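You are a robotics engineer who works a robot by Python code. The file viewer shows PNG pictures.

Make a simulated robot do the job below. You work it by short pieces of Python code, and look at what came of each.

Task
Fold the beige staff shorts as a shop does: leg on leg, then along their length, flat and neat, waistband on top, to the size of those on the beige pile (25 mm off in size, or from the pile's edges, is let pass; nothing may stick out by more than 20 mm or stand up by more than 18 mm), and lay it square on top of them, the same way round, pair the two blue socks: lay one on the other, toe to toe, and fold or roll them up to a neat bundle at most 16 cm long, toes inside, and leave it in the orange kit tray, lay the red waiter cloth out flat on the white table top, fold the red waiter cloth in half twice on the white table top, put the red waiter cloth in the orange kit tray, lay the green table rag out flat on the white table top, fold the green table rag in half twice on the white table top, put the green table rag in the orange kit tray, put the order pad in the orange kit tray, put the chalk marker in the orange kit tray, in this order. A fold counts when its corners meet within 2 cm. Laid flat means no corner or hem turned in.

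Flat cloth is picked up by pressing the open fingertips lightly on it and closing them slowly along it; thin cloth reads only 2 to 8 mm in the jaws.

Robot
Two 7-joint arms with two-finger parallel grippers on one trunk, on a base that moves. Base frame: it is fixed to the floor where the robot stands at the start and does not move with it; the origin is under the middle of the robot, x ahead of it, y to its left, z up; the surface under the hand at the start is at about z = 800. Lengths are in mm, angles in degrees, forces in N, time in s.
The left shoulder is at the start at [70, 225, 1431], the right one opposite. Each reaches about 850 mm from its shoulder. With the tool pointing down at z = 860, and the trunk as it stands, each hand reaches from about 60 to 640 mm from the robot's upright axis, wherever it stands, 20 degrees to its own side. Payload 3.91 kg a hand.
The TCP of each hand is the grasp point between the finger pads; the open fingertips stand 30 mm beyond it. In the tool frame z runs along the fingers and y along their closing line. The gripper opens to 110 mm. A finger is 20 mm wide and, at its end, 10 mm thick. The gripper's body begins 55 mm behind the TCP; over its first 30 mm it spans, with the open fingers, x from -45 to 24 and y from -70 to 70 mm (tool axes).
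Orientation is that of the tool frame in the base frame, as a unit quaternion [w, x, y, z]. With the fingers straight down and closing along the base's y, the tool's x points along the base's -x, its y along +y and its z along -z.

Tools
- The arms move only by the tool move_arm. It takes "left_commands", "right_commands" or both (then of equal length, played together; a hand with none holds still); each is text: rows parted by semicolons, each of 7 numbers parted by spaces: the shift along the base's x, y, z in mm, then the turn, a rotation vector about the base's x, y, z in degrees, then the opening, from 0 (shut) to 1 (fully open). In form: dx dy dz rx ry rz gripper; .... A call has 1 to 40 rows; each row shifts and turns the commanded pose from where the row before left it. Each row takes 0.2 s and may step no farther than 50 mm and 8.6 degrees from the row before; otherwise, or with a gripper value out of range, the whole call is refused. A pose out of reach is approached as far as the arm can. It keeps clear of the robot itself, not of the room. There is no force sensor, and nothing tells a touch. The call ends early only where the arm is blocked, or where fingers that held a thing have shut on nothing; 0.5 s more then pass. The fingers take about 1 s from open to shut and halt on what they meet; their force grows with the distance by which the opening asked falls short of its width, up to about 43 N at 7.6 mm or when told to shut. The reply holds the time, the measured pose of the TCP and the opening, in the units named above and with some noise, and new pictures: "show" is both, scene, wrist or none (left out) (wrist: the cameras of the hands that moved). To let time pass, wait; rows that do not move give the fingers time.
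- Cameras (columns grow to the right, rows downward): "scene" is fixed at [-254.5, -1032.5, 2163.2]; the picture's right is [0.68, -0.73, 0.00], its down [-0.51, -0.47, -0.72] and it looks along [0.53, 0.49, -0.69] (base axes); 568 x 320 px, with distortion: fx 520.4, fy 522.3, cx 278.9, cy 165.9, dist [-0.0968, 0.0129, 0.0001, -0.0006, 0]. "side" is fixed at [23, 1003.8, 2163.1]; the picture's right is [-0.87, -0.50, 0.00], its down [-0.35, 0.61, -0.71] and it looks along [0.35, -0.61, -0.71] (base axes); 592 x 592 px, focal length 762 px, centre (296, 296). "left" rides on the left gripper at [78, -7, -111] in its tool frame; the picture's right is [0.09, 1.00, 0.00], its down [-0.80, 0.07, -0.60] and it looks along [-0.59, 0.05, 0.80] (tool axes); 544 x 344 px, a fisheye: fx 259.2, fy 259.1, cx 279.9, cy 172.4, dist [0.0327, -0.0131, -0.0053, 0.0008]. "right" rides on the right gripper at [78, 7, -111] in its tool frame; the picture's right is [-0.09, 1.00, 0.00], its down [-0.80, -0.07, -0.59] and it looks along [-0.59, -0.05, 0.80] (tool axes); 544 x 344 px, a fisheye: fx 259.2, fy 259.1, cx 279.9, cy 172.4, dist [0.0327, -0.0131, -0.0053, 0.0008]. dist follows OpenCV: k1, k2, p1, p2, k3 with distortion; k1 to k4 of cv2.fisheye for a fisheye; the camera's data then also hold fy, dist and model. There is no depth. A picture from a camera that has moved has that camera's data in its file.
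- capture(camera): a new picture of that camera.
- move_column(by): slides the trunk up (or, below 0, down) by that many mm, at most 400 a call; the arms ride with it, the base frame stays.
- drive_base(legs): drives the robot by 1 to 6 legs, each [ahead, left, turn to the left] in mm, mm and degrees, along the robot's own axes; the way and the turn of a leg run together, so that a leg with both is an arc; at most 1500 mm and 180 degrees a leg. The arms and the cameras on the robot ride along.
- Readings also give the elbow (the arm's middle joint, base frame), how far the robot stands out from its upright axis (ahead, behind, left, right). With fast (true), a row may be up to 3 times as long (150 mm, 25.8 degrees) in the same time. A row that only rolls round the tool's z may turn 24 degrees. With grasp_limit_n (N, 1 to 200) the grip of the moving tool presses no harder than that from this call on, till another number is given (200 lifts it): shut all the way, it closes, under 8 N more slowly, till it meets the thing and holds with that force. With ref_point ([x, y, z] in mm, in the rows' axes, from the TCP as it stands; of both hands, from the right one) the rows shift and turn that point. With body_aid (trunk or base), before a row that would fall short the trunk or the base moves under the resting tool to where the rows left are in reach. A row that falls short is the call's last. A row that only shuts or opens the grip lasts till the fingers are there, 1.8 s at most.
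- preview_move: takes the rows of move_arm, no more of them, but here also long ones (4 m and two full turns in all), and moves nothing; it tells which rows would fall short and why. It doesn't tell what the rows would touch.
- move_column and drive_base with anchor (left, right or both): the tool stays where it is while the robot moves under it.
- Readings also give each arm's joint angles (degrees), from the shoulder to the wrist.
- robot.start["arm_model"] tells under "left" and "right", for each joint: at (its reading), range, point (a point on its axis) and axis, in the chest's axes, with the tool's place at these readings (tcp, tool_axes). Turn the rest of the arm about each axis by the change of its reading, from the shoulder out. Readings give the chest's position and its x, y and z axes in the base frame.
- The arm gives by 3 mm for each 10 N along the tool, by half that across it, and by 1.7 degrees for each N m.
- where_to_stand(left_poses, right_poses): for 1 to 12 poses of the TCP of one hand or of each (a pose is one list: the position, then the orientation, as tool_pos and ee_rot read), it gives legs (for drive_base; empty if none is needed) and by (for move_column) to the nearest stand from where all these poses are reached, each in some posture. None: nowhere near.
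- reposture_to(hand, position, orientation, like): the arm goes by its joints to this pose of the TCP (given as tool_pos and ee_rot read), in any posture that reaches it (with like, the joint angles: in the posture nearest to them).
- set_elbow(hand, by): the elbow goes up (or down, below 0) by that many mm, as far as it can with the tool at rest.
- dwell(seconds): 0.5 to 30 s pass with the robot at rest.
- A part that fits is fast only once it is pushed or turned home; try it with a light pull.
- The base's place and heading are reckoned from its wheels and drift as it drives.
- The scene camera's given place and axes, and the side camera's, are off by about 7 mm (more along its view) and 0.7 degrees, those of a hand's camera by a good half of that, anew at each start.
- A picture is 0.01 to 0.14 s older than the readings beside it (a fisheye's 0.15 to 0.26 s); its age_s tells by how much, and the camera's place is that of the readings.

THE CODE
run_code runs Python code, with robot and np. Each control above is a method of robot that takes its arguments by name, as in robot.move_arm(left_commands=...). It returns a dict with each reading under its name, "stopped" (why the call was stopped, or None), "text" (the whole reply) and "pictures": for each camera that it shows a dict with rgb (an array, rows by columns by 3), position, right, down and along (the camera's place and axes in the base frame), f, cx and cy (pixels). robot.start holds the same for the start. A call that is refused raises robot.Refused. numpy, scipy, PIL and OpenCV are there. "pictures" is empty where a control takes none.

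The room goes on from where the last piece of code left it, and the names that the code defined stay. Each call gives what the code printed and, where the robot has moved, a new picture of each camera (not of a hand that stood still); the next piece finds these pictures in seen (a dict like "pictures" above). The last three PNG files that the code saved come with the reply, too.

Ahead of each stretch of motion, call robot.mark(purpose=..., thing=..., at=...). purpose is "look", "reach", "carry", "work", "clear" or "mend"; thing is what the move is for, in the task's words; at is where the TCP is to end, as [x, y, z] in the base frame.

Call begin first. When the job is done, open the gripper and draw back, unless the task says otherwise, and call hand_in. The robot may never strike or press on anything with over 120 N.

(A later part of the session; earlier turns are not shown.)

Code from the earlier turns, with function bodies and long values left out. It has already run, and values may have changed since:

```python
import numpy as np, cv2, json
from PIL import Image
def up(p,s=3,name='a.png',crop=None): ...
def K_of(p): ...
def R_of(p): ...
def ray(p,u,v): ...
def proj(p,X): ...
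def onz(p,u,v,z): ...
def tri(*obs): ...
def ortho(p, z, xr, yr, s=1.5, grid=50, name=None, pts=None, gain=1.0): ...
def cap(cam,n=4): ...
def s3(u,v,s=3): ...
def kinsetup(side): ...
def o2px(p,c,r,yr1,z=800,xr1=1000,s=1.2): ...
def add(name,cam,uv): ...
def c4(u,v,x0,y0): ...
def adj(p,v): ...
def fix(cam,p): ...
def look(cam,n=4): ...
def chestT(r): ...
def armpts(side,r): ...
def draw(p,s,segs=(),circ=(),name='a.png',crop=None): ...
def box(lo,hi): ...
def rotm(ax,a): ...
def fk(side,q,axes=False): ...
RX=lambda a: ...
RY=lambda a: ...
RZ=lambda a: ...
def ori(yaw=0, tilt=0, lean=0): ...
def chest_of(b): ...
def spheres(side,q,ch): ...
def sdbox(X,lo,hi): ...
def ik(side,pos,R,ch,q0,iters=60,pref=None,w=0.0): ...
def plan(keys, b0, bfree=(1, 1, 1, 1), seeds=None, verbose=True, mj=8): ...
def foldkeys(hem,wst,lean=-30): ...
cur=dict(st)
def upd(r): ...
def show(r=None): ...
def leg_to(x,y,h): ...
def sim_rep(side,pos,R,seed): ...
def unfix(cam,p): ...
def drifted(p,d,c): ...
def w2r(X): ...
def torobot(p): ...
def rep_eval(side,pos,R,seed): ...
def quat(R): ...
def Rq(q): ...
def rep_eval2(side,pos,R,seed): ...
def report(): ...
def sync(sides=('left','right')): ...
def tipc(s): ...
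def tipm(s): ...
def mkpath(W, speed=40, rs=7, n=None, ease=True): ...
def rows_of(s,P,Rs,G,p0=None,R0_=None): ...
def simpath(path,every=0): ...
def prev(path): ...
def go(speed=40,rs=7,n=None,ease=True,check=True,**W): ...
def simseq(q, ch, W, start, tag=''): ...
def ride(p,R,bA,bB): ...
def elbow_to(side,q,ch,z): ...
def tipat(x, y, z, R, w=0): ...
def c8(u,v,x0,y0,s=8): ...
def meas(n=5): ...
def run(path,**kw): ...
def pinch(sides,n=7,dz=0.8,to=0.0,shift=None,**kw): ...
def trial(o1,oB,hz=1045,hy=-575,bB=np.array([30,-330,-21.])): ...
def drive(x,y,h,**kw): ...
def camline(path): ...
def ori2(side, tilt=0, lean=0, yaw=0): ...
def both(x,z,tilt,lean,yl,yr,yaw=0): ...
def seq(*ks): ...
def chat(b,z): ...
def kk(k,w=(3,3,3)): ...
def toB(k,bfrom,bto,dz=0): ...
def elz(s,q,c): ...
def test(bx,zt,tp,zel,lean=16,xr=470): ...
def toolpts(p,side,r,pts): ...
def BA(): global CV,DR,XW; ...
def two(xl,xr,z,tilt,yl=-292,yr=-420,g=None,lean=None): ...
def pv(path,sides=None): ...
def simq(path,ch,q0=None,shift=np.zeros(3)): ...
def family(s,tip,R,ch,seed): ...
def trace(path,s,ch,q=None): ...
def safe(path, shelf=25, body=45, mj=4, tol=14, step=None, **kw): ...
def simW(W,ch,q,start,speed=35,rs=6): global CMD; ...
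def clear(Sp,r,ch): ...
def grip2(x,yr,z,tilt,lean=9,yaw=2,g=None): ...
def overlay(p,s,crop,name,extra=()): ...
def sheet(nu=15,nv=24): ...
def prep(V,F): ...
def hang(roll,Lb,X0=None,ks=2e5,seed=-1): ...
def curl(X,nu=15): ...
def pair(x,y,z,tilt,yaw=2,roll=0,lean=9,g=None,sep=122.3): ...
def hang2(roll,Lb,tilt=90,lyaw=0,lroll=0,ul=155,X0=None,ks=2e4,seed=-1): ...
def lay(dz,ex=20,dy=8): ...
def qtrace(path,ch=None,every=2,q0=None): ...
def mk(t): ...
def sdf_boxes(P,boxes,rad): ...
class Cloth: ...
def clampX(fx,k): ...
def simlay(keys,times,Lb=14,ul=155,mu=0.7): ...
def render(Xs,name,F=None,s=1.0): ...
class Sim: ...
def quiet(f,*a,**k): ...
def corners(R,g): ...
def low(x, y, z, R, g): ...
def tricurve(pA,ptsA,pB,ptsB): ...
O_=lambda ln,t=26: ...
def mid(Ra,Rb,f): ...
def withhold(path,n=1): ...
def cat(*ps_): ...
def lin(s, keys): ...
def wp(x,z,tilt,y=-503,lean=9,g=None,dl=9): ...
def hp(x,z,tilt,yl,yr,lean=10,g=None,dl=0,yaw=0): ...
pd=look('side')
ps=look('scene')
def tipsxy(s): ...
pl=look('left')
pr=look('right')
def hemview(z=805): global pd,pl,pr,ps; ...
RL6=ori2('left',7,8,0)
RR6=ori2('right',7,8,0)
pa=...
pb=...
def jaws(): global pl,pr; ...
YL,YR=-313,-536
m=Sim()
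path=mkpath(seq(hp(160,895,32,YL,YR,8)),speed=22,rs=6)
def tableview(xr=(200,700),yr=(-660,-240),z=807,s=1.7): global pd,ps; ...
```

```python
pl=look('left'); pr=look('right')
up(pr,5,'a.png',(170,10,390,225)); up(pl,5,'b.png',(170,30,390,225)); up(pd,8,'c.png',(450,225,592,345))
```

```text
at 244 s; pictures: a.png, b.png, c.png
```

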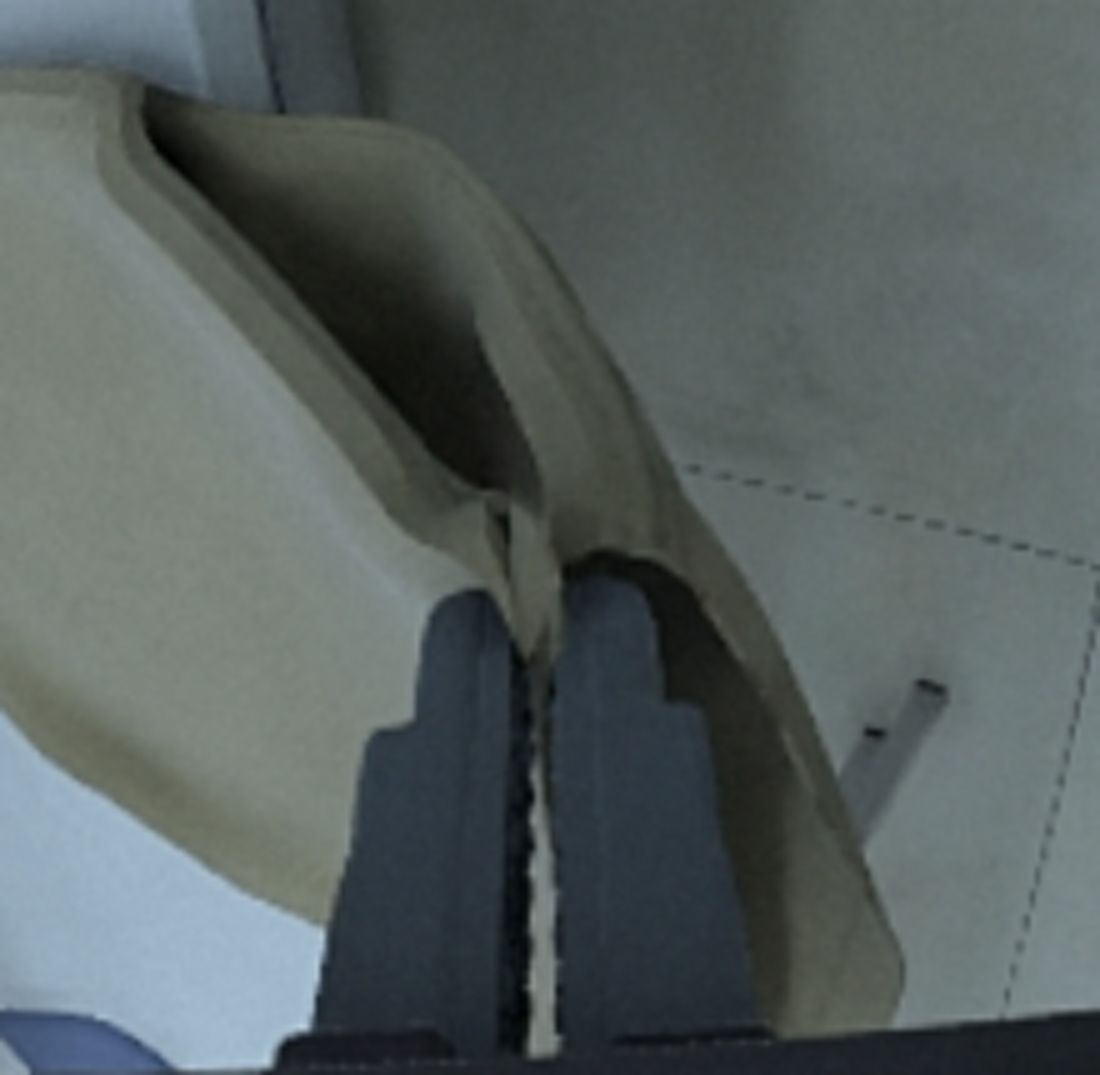

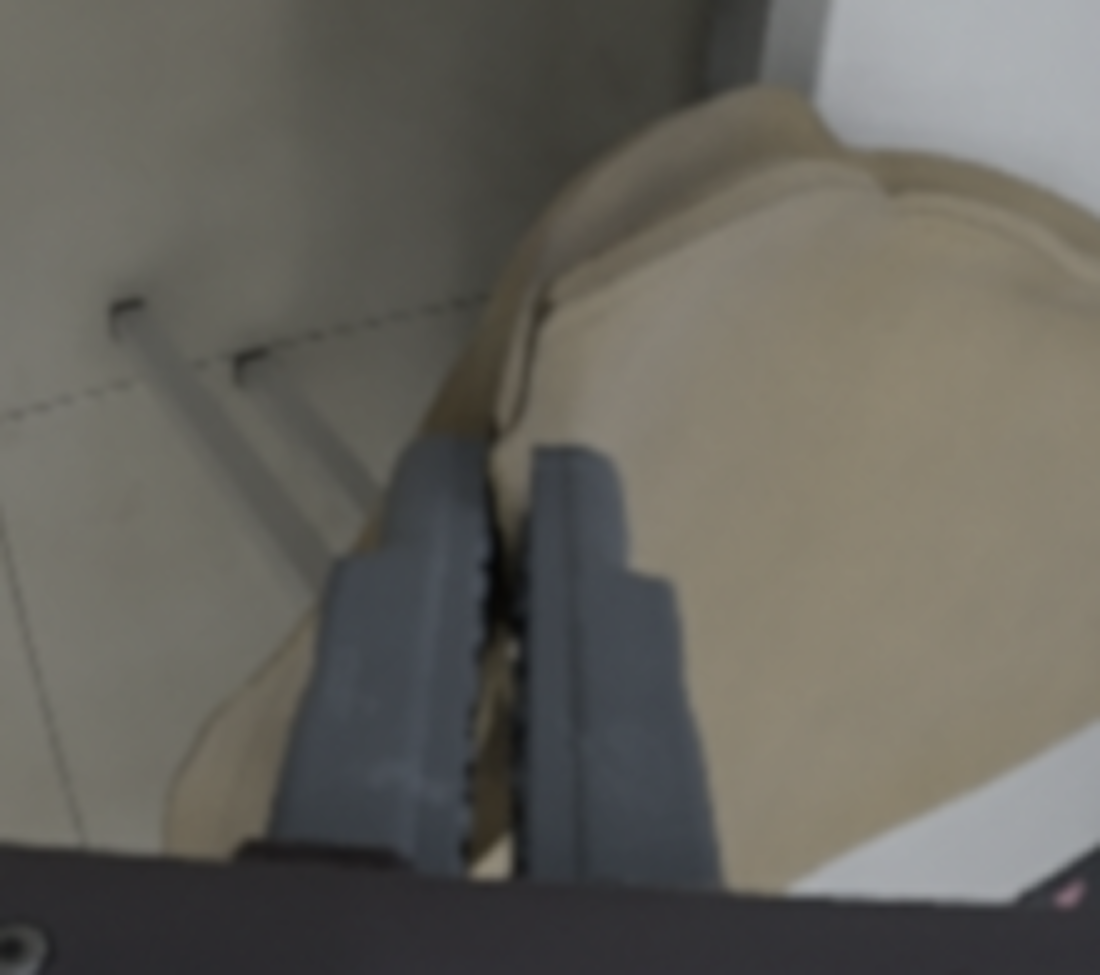

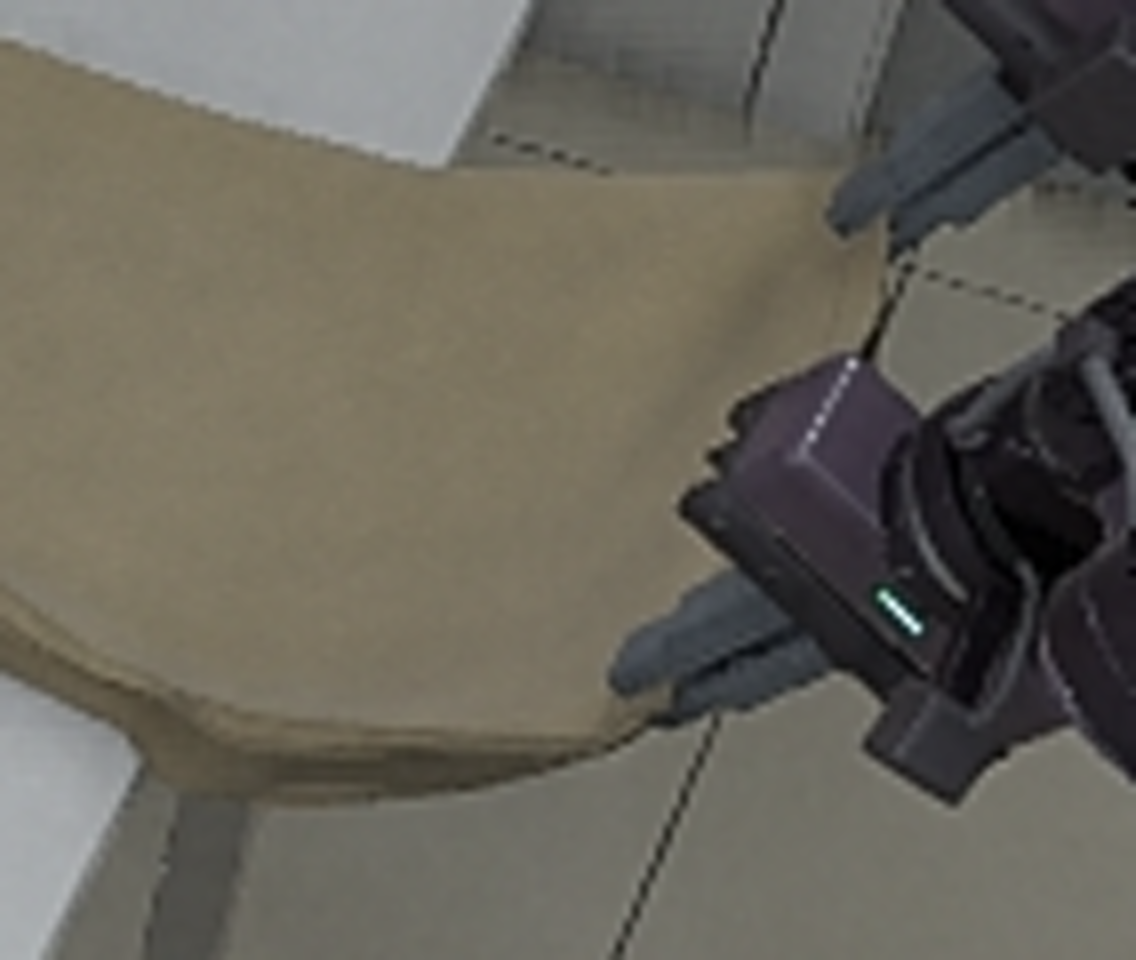

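```python
robot.mark(purpose='work',thing='beige staff shorts',at=[330,-310,945])
path=mkpath(seq(hp(101,893,30,YL,YR,8)),speed=16,rs=6); print(simq(path,chestT(cur))); r=safe(path,body=35)
path=mkpath(seq(hp(150,945,32,YL,YR,8),hp(235,975,32,YL,YR,8),hp(320,945,30,YL,YR,8)),speed=24,rs=6); print(simq(path,chestT(cur))); r=safe(path,body=35)
tableview(); pl=look('left'); pr=look('right')
Image.fromarray(np.hstack([pl['rgb'],pr['rgb']])).resize((1632,516),Image.BICUBIC).save('a.png')
```

```text
{'left': ([444, 99, 734, 99], 12, 0, [-16, 23, -12, 132, -52, -72, -14]), 'right': ([444, 99, 734, 99], 12, 0, [-11, 27, -20, 131, -48, -74, -9])}
left tip [ 100.3 -313.4  893.3] err [-0.7 -0.3  0.3] w 3.6 q [-16, 24, -13, 133, -51, -72, -14]
right tip [ 100.6 -535.6  893.6] err [-0.3  0.3  0.7] w 3.1 q [-12, 27, -20, 132, -48, -75, -9]
{'left': ([266, 99, 563, -1], 5, 0, [23, -1, -1, 93, -58, -82, -32]), 'right': ([266, 99, 563, 13], 10, 0, [22, -1, -5, 93, -53, -82, -33])}
{'left': ([266, 99, 563, -1], 5, 0, [23, -1, -1, 93, -58, -82, -32]), 'right': ([266, 99, 563, 13], 10, 0, [22, -1, -5, 93, -53, -82, -33])}
Traceback (most recent call last):
  File "code148", line 3, in <module>
    path=mkpath(seq(hp(150,945,32,YL,YR,8),hp(235,975,32,YL,YR,8),hp(320,945,30,YL,YR,8)),speed=24,rs=6); print(simq(path,chestT(cur))); r=safe(path,body=35)
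                                                                                                                                           ~~~~^^^^^^^^^^^^^^
  File "code59", line 6, in safe
    if bad: print(o); raise RuntimeError('margins')
                      ^^^^^^^^^^^^^^^^^^^^^^^^^^^^^
RuntimeError: margins
at 246 s; pictures: scene, right, left, side
```

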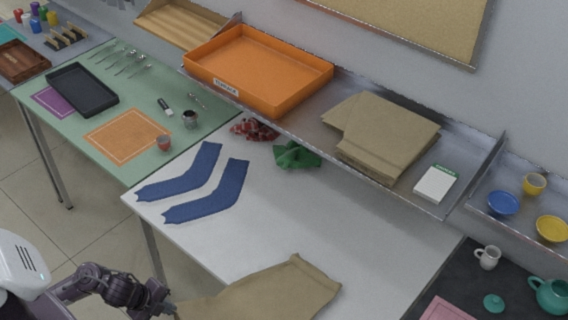

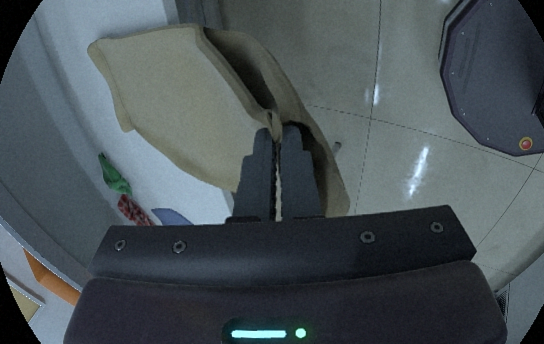

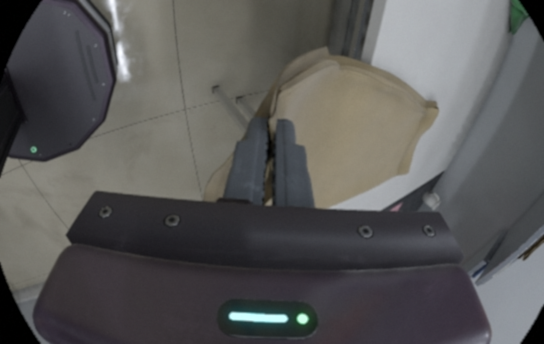

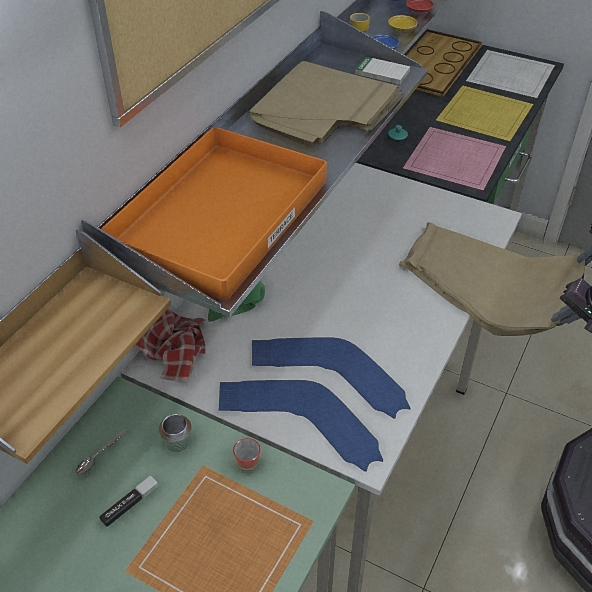

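```python
tableview(); pl=look('left'); pr=look('right')
a=ortho(pl,806,(240,560),(-640,-280),1.9,20,gain=1.2); b=ortho(pr,806,(240,560),(-640,-280),1.9,20,gain=1.7)
Image.fromarray(np.hstack([a,b])).save('a.png')
for ts in ((40,46,44,34,28),(44,52,50,38,30),(36,40,40,32,28)):
    m=Sim(); print(ts)
    m.arms(seq(hp(150,945,ts[0],YL,YR,8),hp(235,975,ts[1],YL,YR,8),hp(320,945,ts[2],YL,YR,8),hp(390,870,ts[3],YL,YR,8),hp(420,824,ts[4],YL,YR,8)))
```

```text
(40, 46, 44, 34, 28)
 l [420, -313, 824] ([230, 64, 459, 99], 10, 0, [43, 9, -28, 49, -35, -49, -35]) elb [-8, -169, 1074] gap 150
 r [420, -536, 824] ([230, 64, 459, 99], 10, 0, [44, 9, -32, 49, -36, -48, -31]) elb [-1, -693, 1077] gap 150
(44, 52, 50, 38, 30)
 l [420, -313, 824] ([234, 61, 463, 99], 9, 0, [43, 12, -34, 51, -35, -45, -30]) elb [-11, -156, 1074] gap 160
 r [420, -536, 824] ([234, 61, 463, 99], 9, 0, [46, 13, -41, 50, -37, -43, -22]) elb [2, -712, 1086] gap 160
(36, 40, 40, 32, 28)
 l [420, -313, 824] ([230, 64, 459, 67], 11, 0, [42, 8, -26, 49, -34, -50, -38]) elb [-11, -174, 1070] gap 156
 r [420, -536, 824] ([230, 64, 459, 78], 12, 0, [42, 8, -28, 49, -33, -50, -36]) elb [-8, -689, 1070] gap 156
at 246 s; pictures: b.png, a.png
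```

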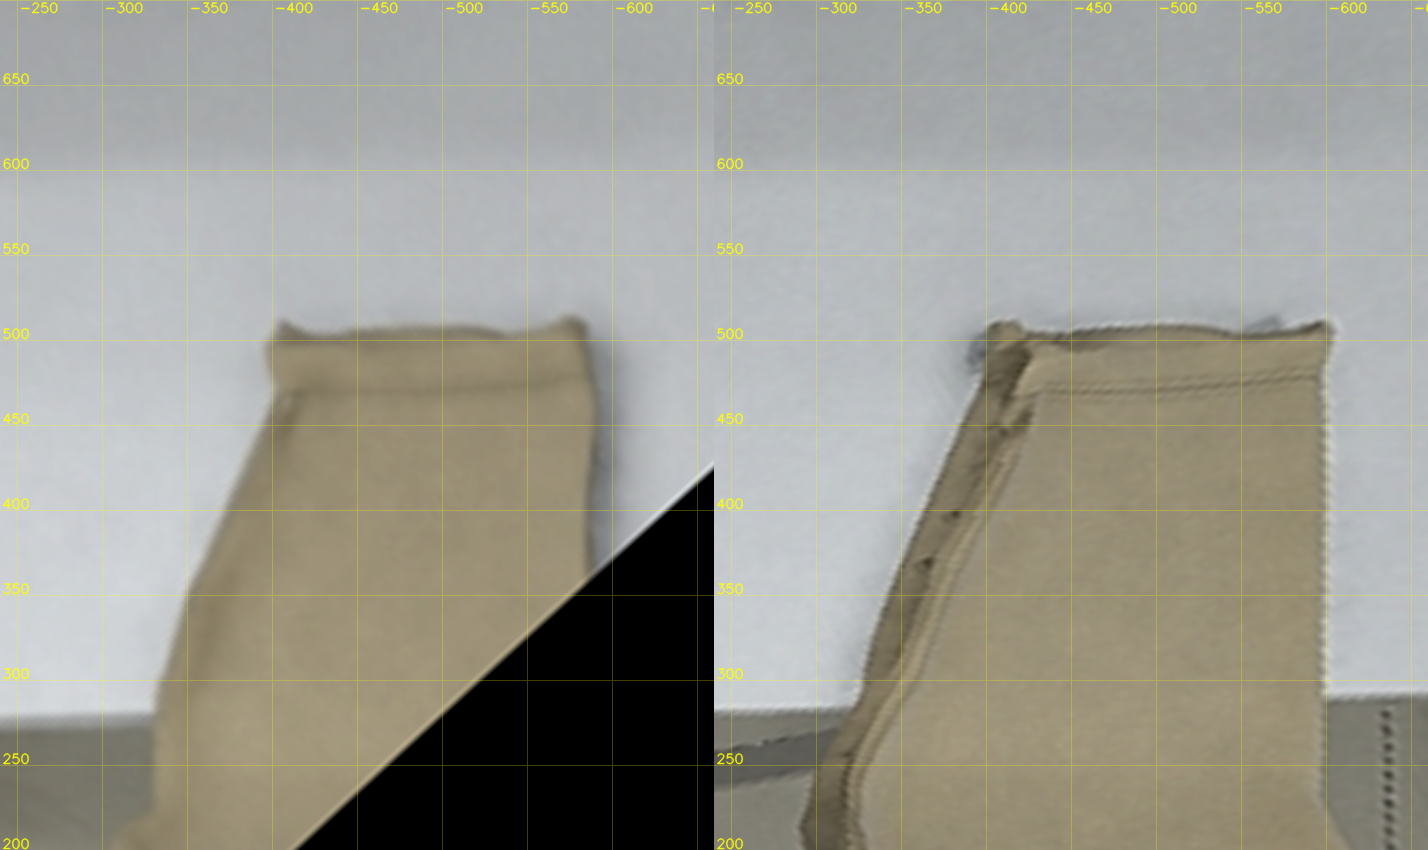

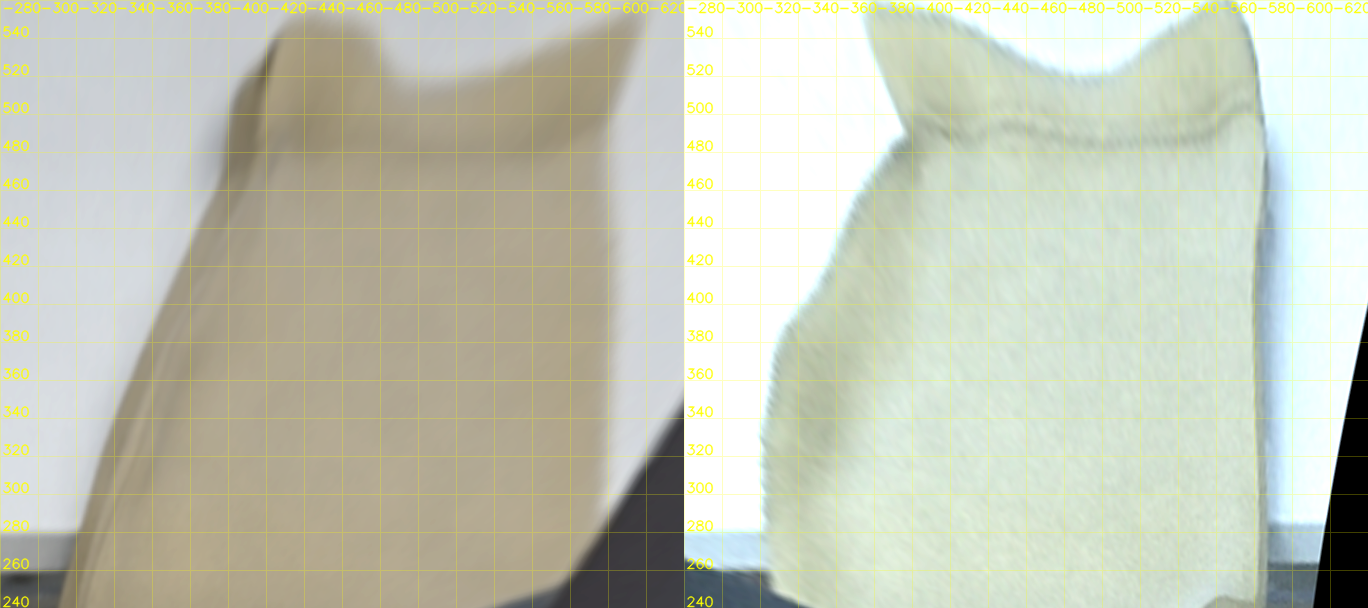

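```python
robot.mark(purpose='work',thing='beige staff shorts',at=[402,-310,858])
path=mkpath(seq(hp(150,945,38,YL,YR,8),hp(235,972,43,YL,YR,8),hp(318,940,42,YL-1,YR-1,8),hp(382,875,33,YL-2,YR-2,8),hp(412,832,28,YL-2,YR-2,8)),speed=[26,28,28,24,18],rs=6); print(simq(path,chestT(cur))); r=safe(path,body=40)
tableview(z=812); pl=look('left'); pr=look('right')
Image.fromarray(np.hstack([pl['rgb'],pr['rgb']])).resize((1632,516),Image.BICUBIC).save('a.png')
a=ortho(pl,808,(240,560),(-520,-260),2.4,20,gain=1.2); b=ortho(pr,808,(240,560),(-640,-380),2.4,20,gain=1.7)
Image.fromarray(np.hstack([a,b])).save('c.png')
```

```text
{'left': ([231, 72, 467, 99], 10, 0, [41, 9, -26, 54, -36, -52, -36]), 'right': ([231, 72, 467, 99], 11, 0, [42, 9, -29, 53, -36, -51, -32])}
left tip [ 411.2 -315.4  832.4] err [-0.9 -0.4  0.4] w 3.6 q [39, 10, -25, 57, -37, -53, -35]
right tip [ 411.4 -537.9  832.3] err [-0.7  0.2  0.3] w 2.9 q [40, 10, -29, 57, -37, -53, -30]
at 251 s; pictures: scene, right, left, side, b.png, a.png, c.png
```

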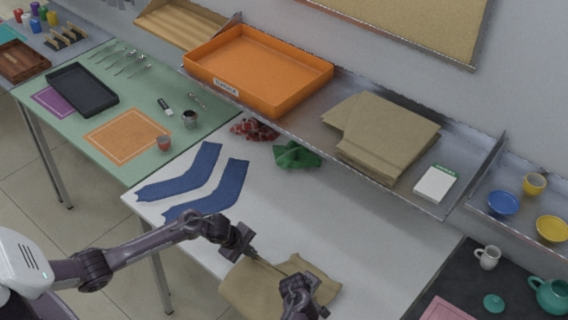

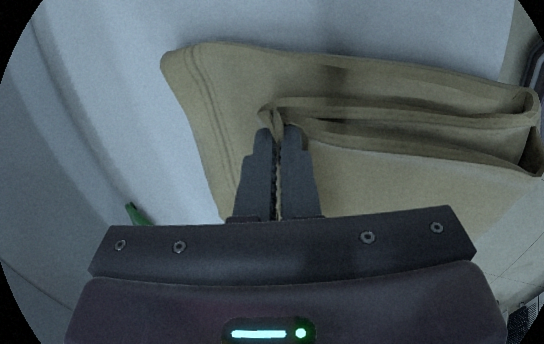

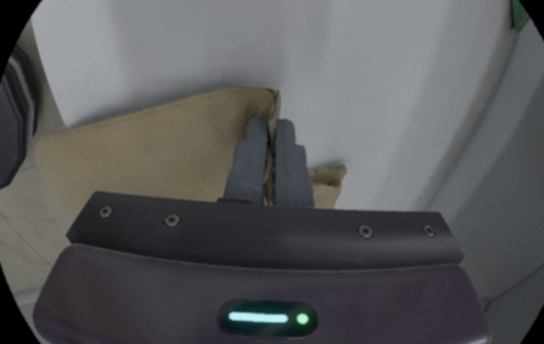

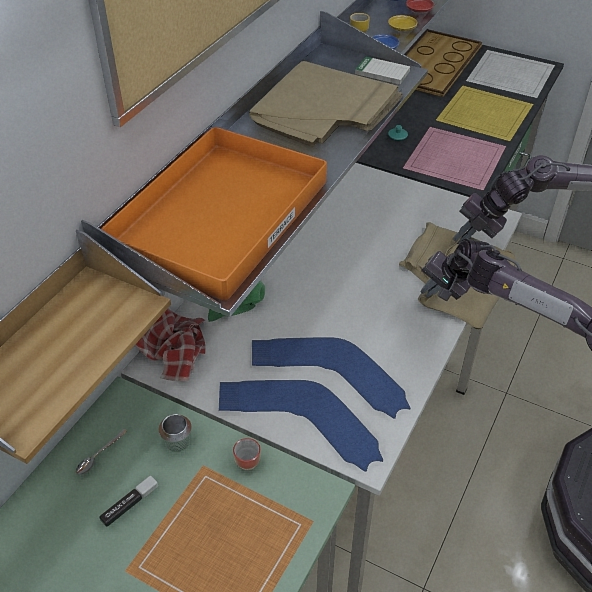

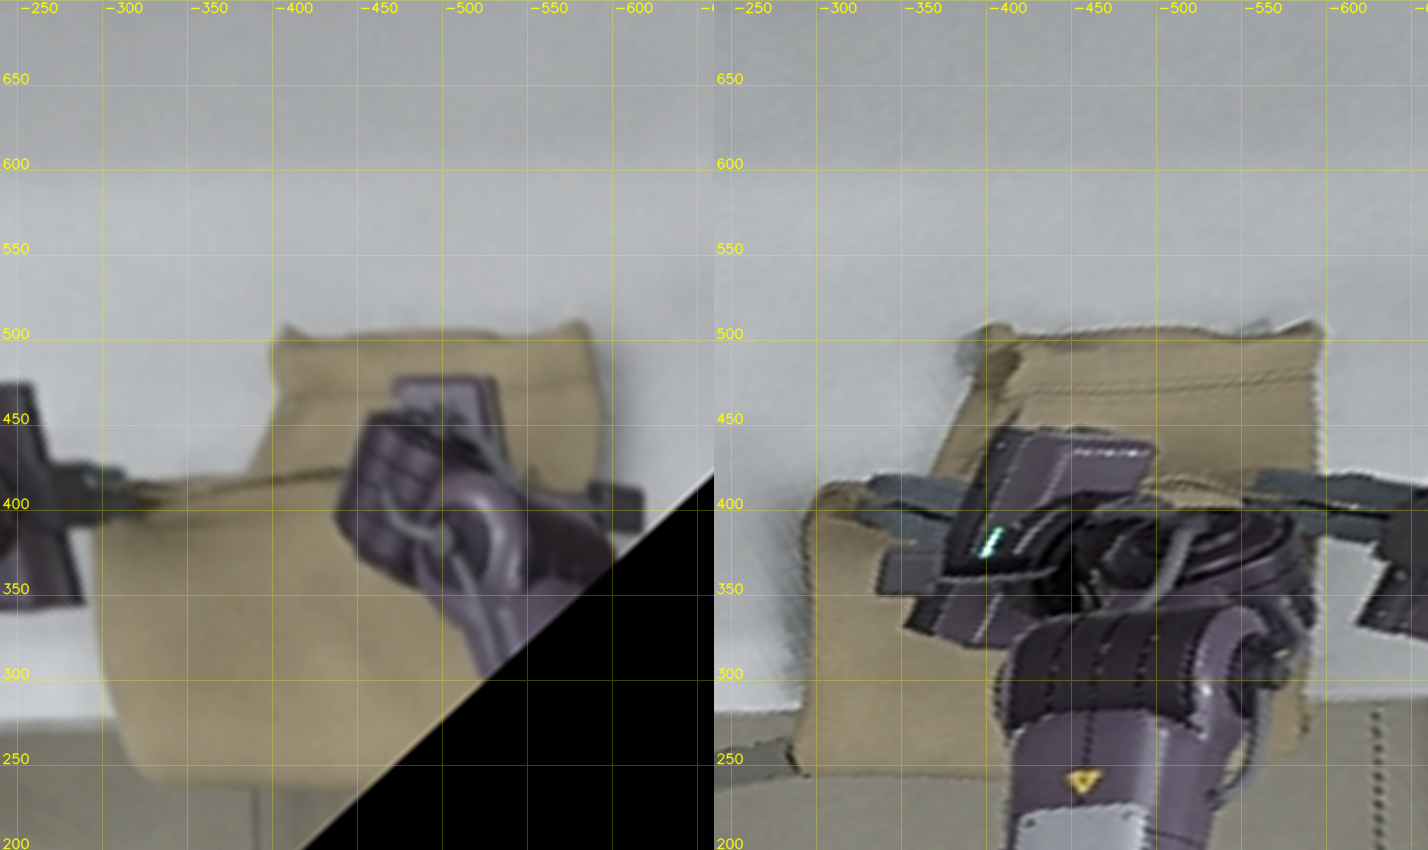

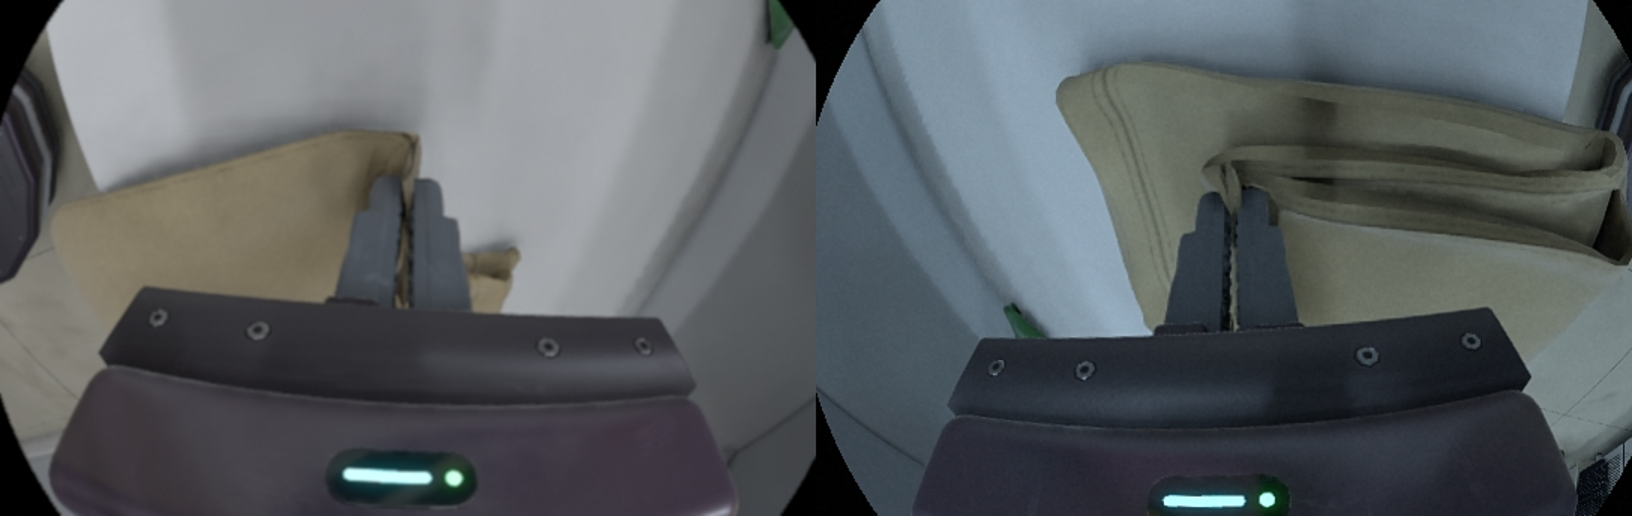

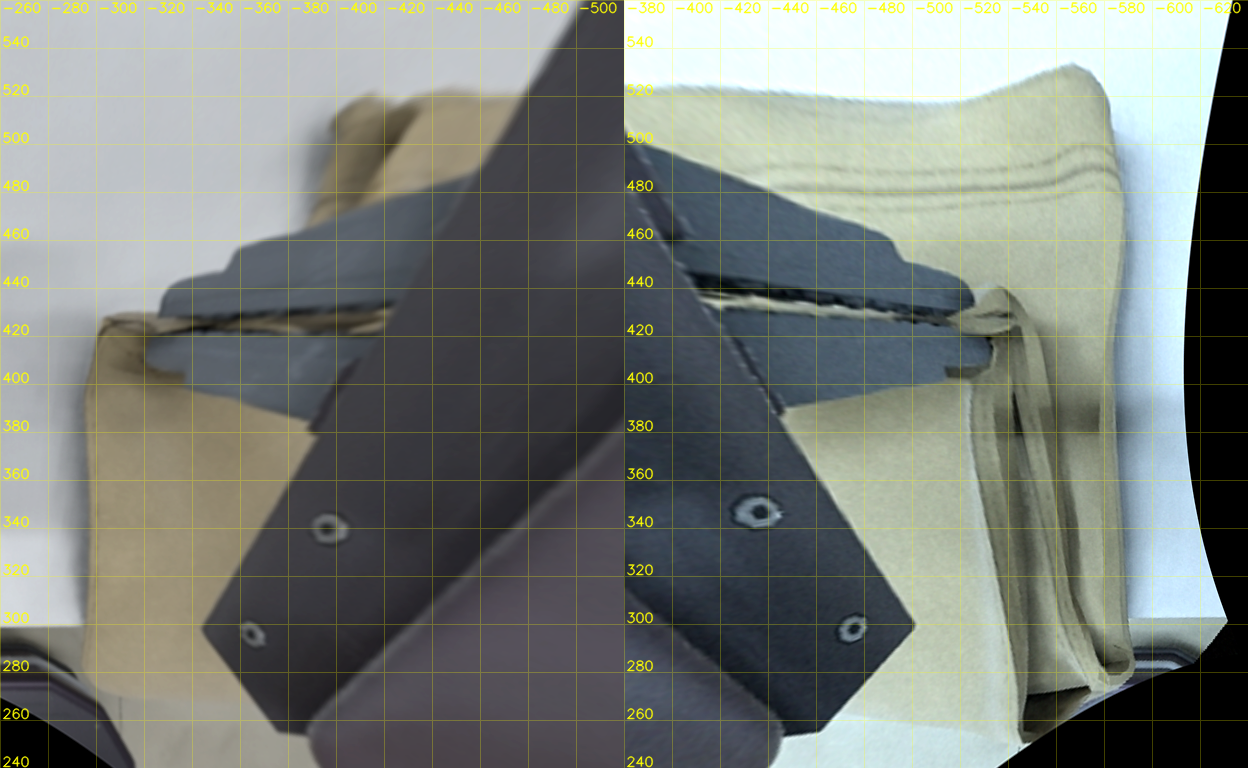

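```python
path=mkpath({'left':[((426,-315,815),ori2('left',26,8,0),0)],'right':[((427,-539,821),ori2('right',26,8,0),0)]},speed=10,rs=6); r=safe(path,body=40)
pl=look('left'); pr=look('right')
up(pr,4,'a.png',(200,20,544,220)); up(pl,4,'b.png',(10,50,360,240))
```

```text
left tip [ 426.1 -315.4  815.6] err [-0.1 -0.4  0.5] w 3.6 q [44, 8, -26, 46, -35, -50, -38]
right tip [ 426.3 -538.4  821.3] err [-0.9  0.6  0.2] w 2.9 q [45, 8, -30, 47, -36, -50, -33]
at 252 s; pictures: scene, right, left, side, a.png, b.png
```

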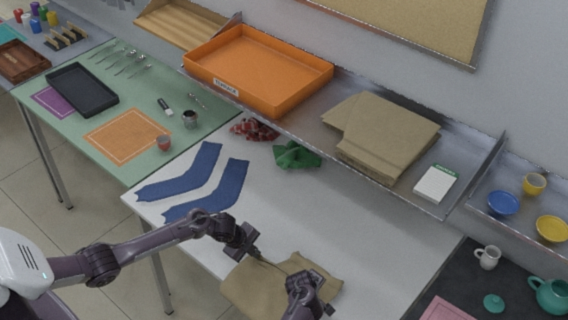

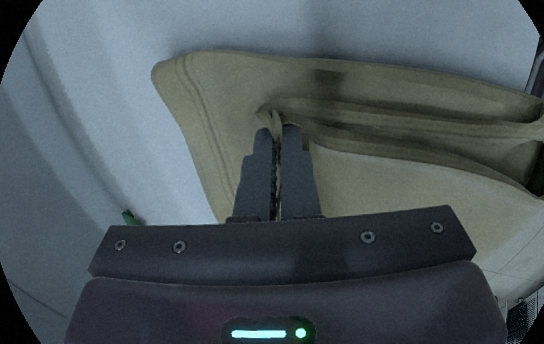

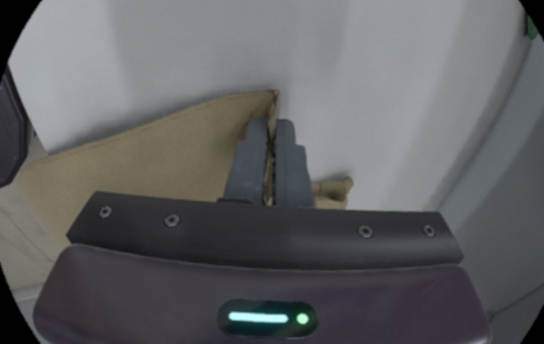

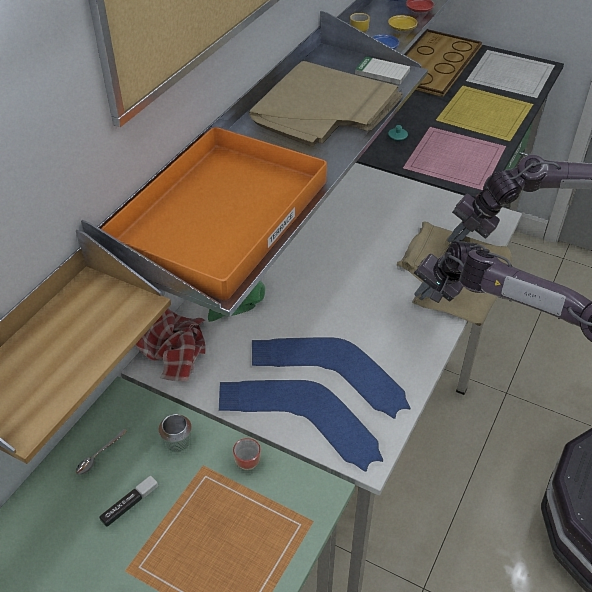

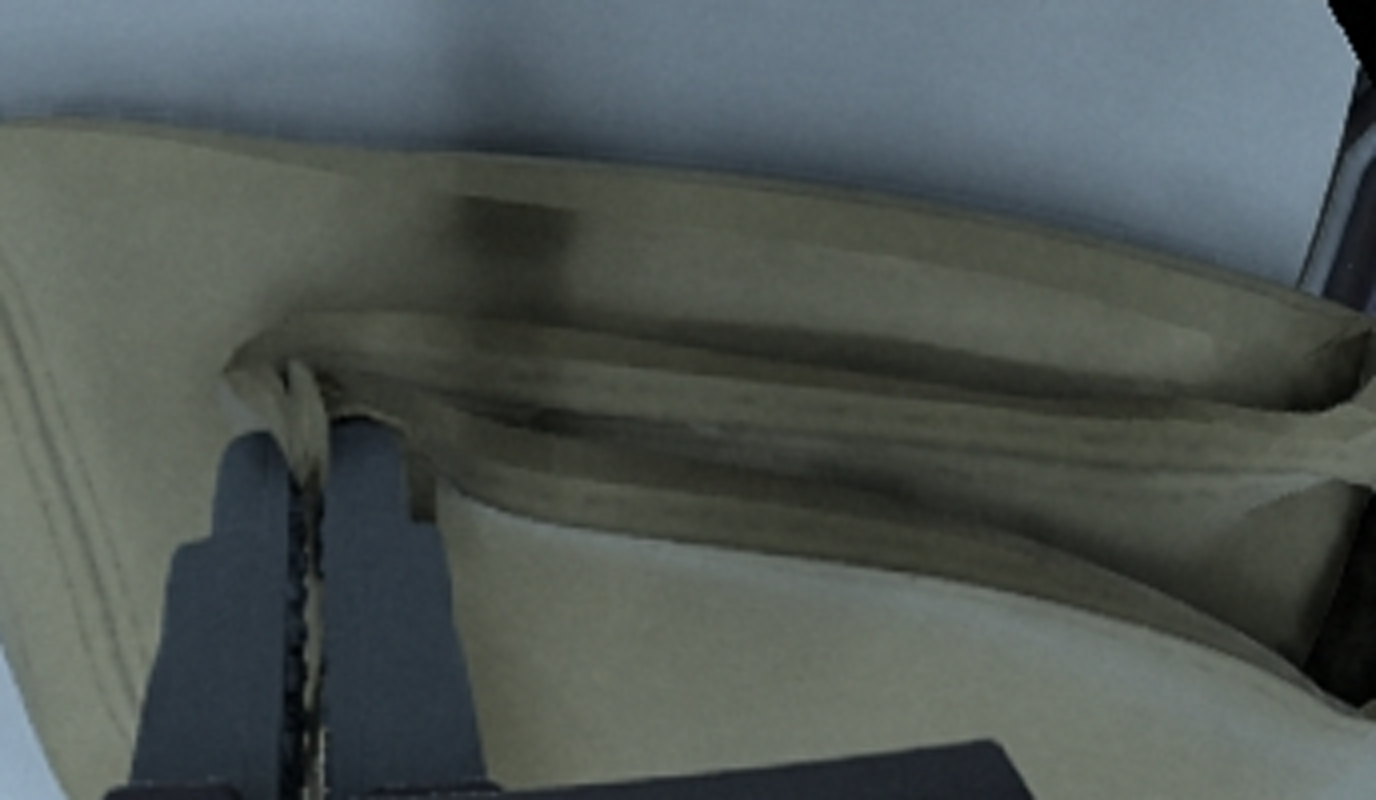

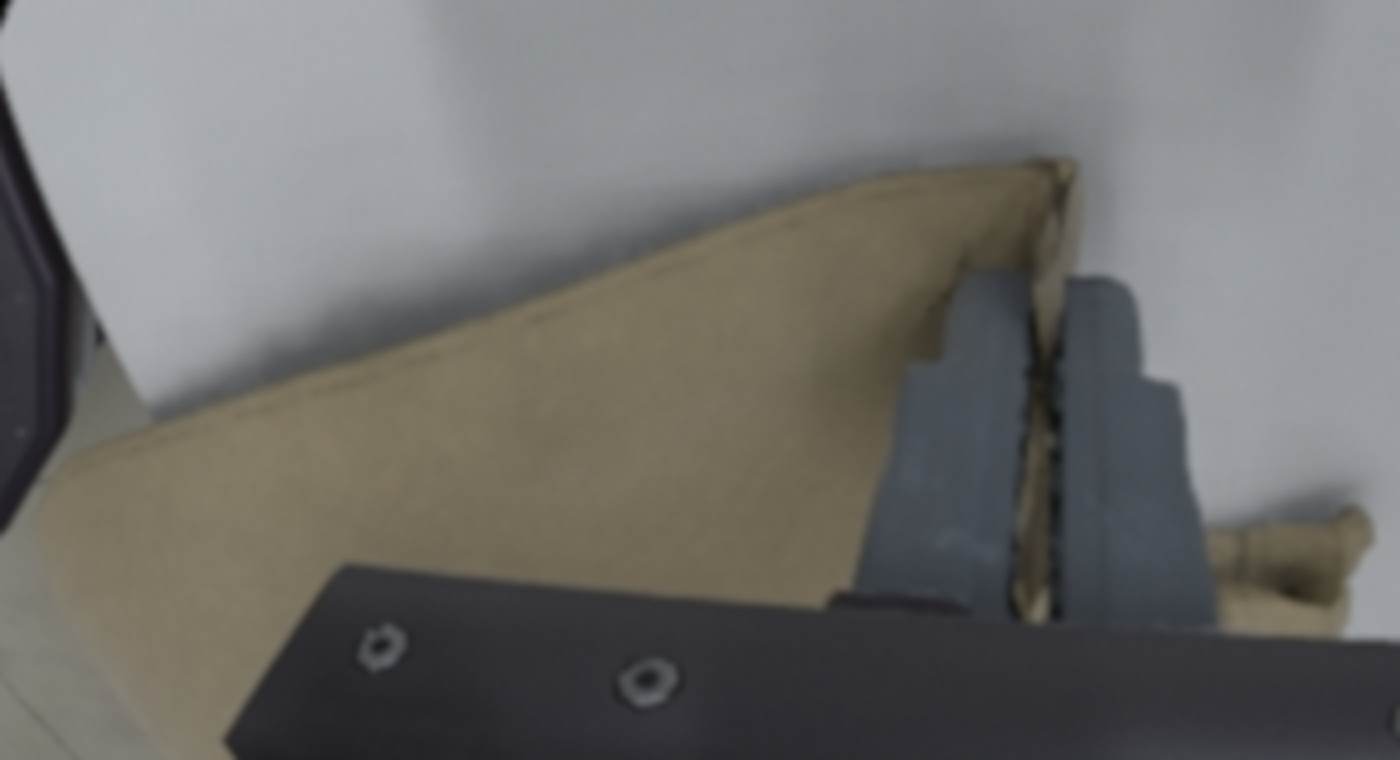

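```python
robot.mark(purpose='clear',thing='beige staff shorts',at=[340,-310,905])
W={'left':[((433,-315,819),None,.16),((456,-315,826),ori2('left',28,8,0),.2),((445,-315,862),ori2('left',34,8,0),.3),((365,-325,885),ori2('left',48,8,0),.42)],
   'right':[((434,-539,825),None,.16),((457,-539,832),ori2('right',28,8,0),.2),((445,-542,866),ori2('right',34,8,0),.3),((365,-556,885),ori2('right',48,8,0),.42)]}
path=mkpath(W,speed=[3,10,20,30],rs=6); print(simq(path,chestT(cur))); r=safe(path,body=40)
tableview(z=814,xr=(200,600)); pl=look('left'); pr=look('right')
Image.fromarray(np.hstack([pl['rgb'],pr['rgb']])).resize((1632,516),Image.BICUBIC).save('a.png')
a=ortho(pl,810,(230,560),(-520,-260),2.4,20,gain=1.2); b=ortho(pr,814,(230,560),(-640,-380),2.4,20,gain=1.7)
Image.fromarray(np.hstack([a,b])).save('c.png')
```

```text
{'left': ([197, 59, 423, 99], 27, 0, [24, 25, -38, 89, -14, -49, -35]), 'right': ([195, 65, 422, 99], 27, 0, [25, 28, -40, 90, -15, -47, -30])}
left tip [ 364.7 -325.2  884.8] err [-0.3 -0.2 -0.3] w 44.3 q [23, 26, -38, 90, -13, -49, -35]
right tip [ 364.6 -556.   885.1] err [-0.4  0.2  0.1] w 44.9 q [24, 28, -39, 91, -15, -48, -32]
at 255 s; pictures: scene, right, left, side, b.png, a.png, c.png
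```

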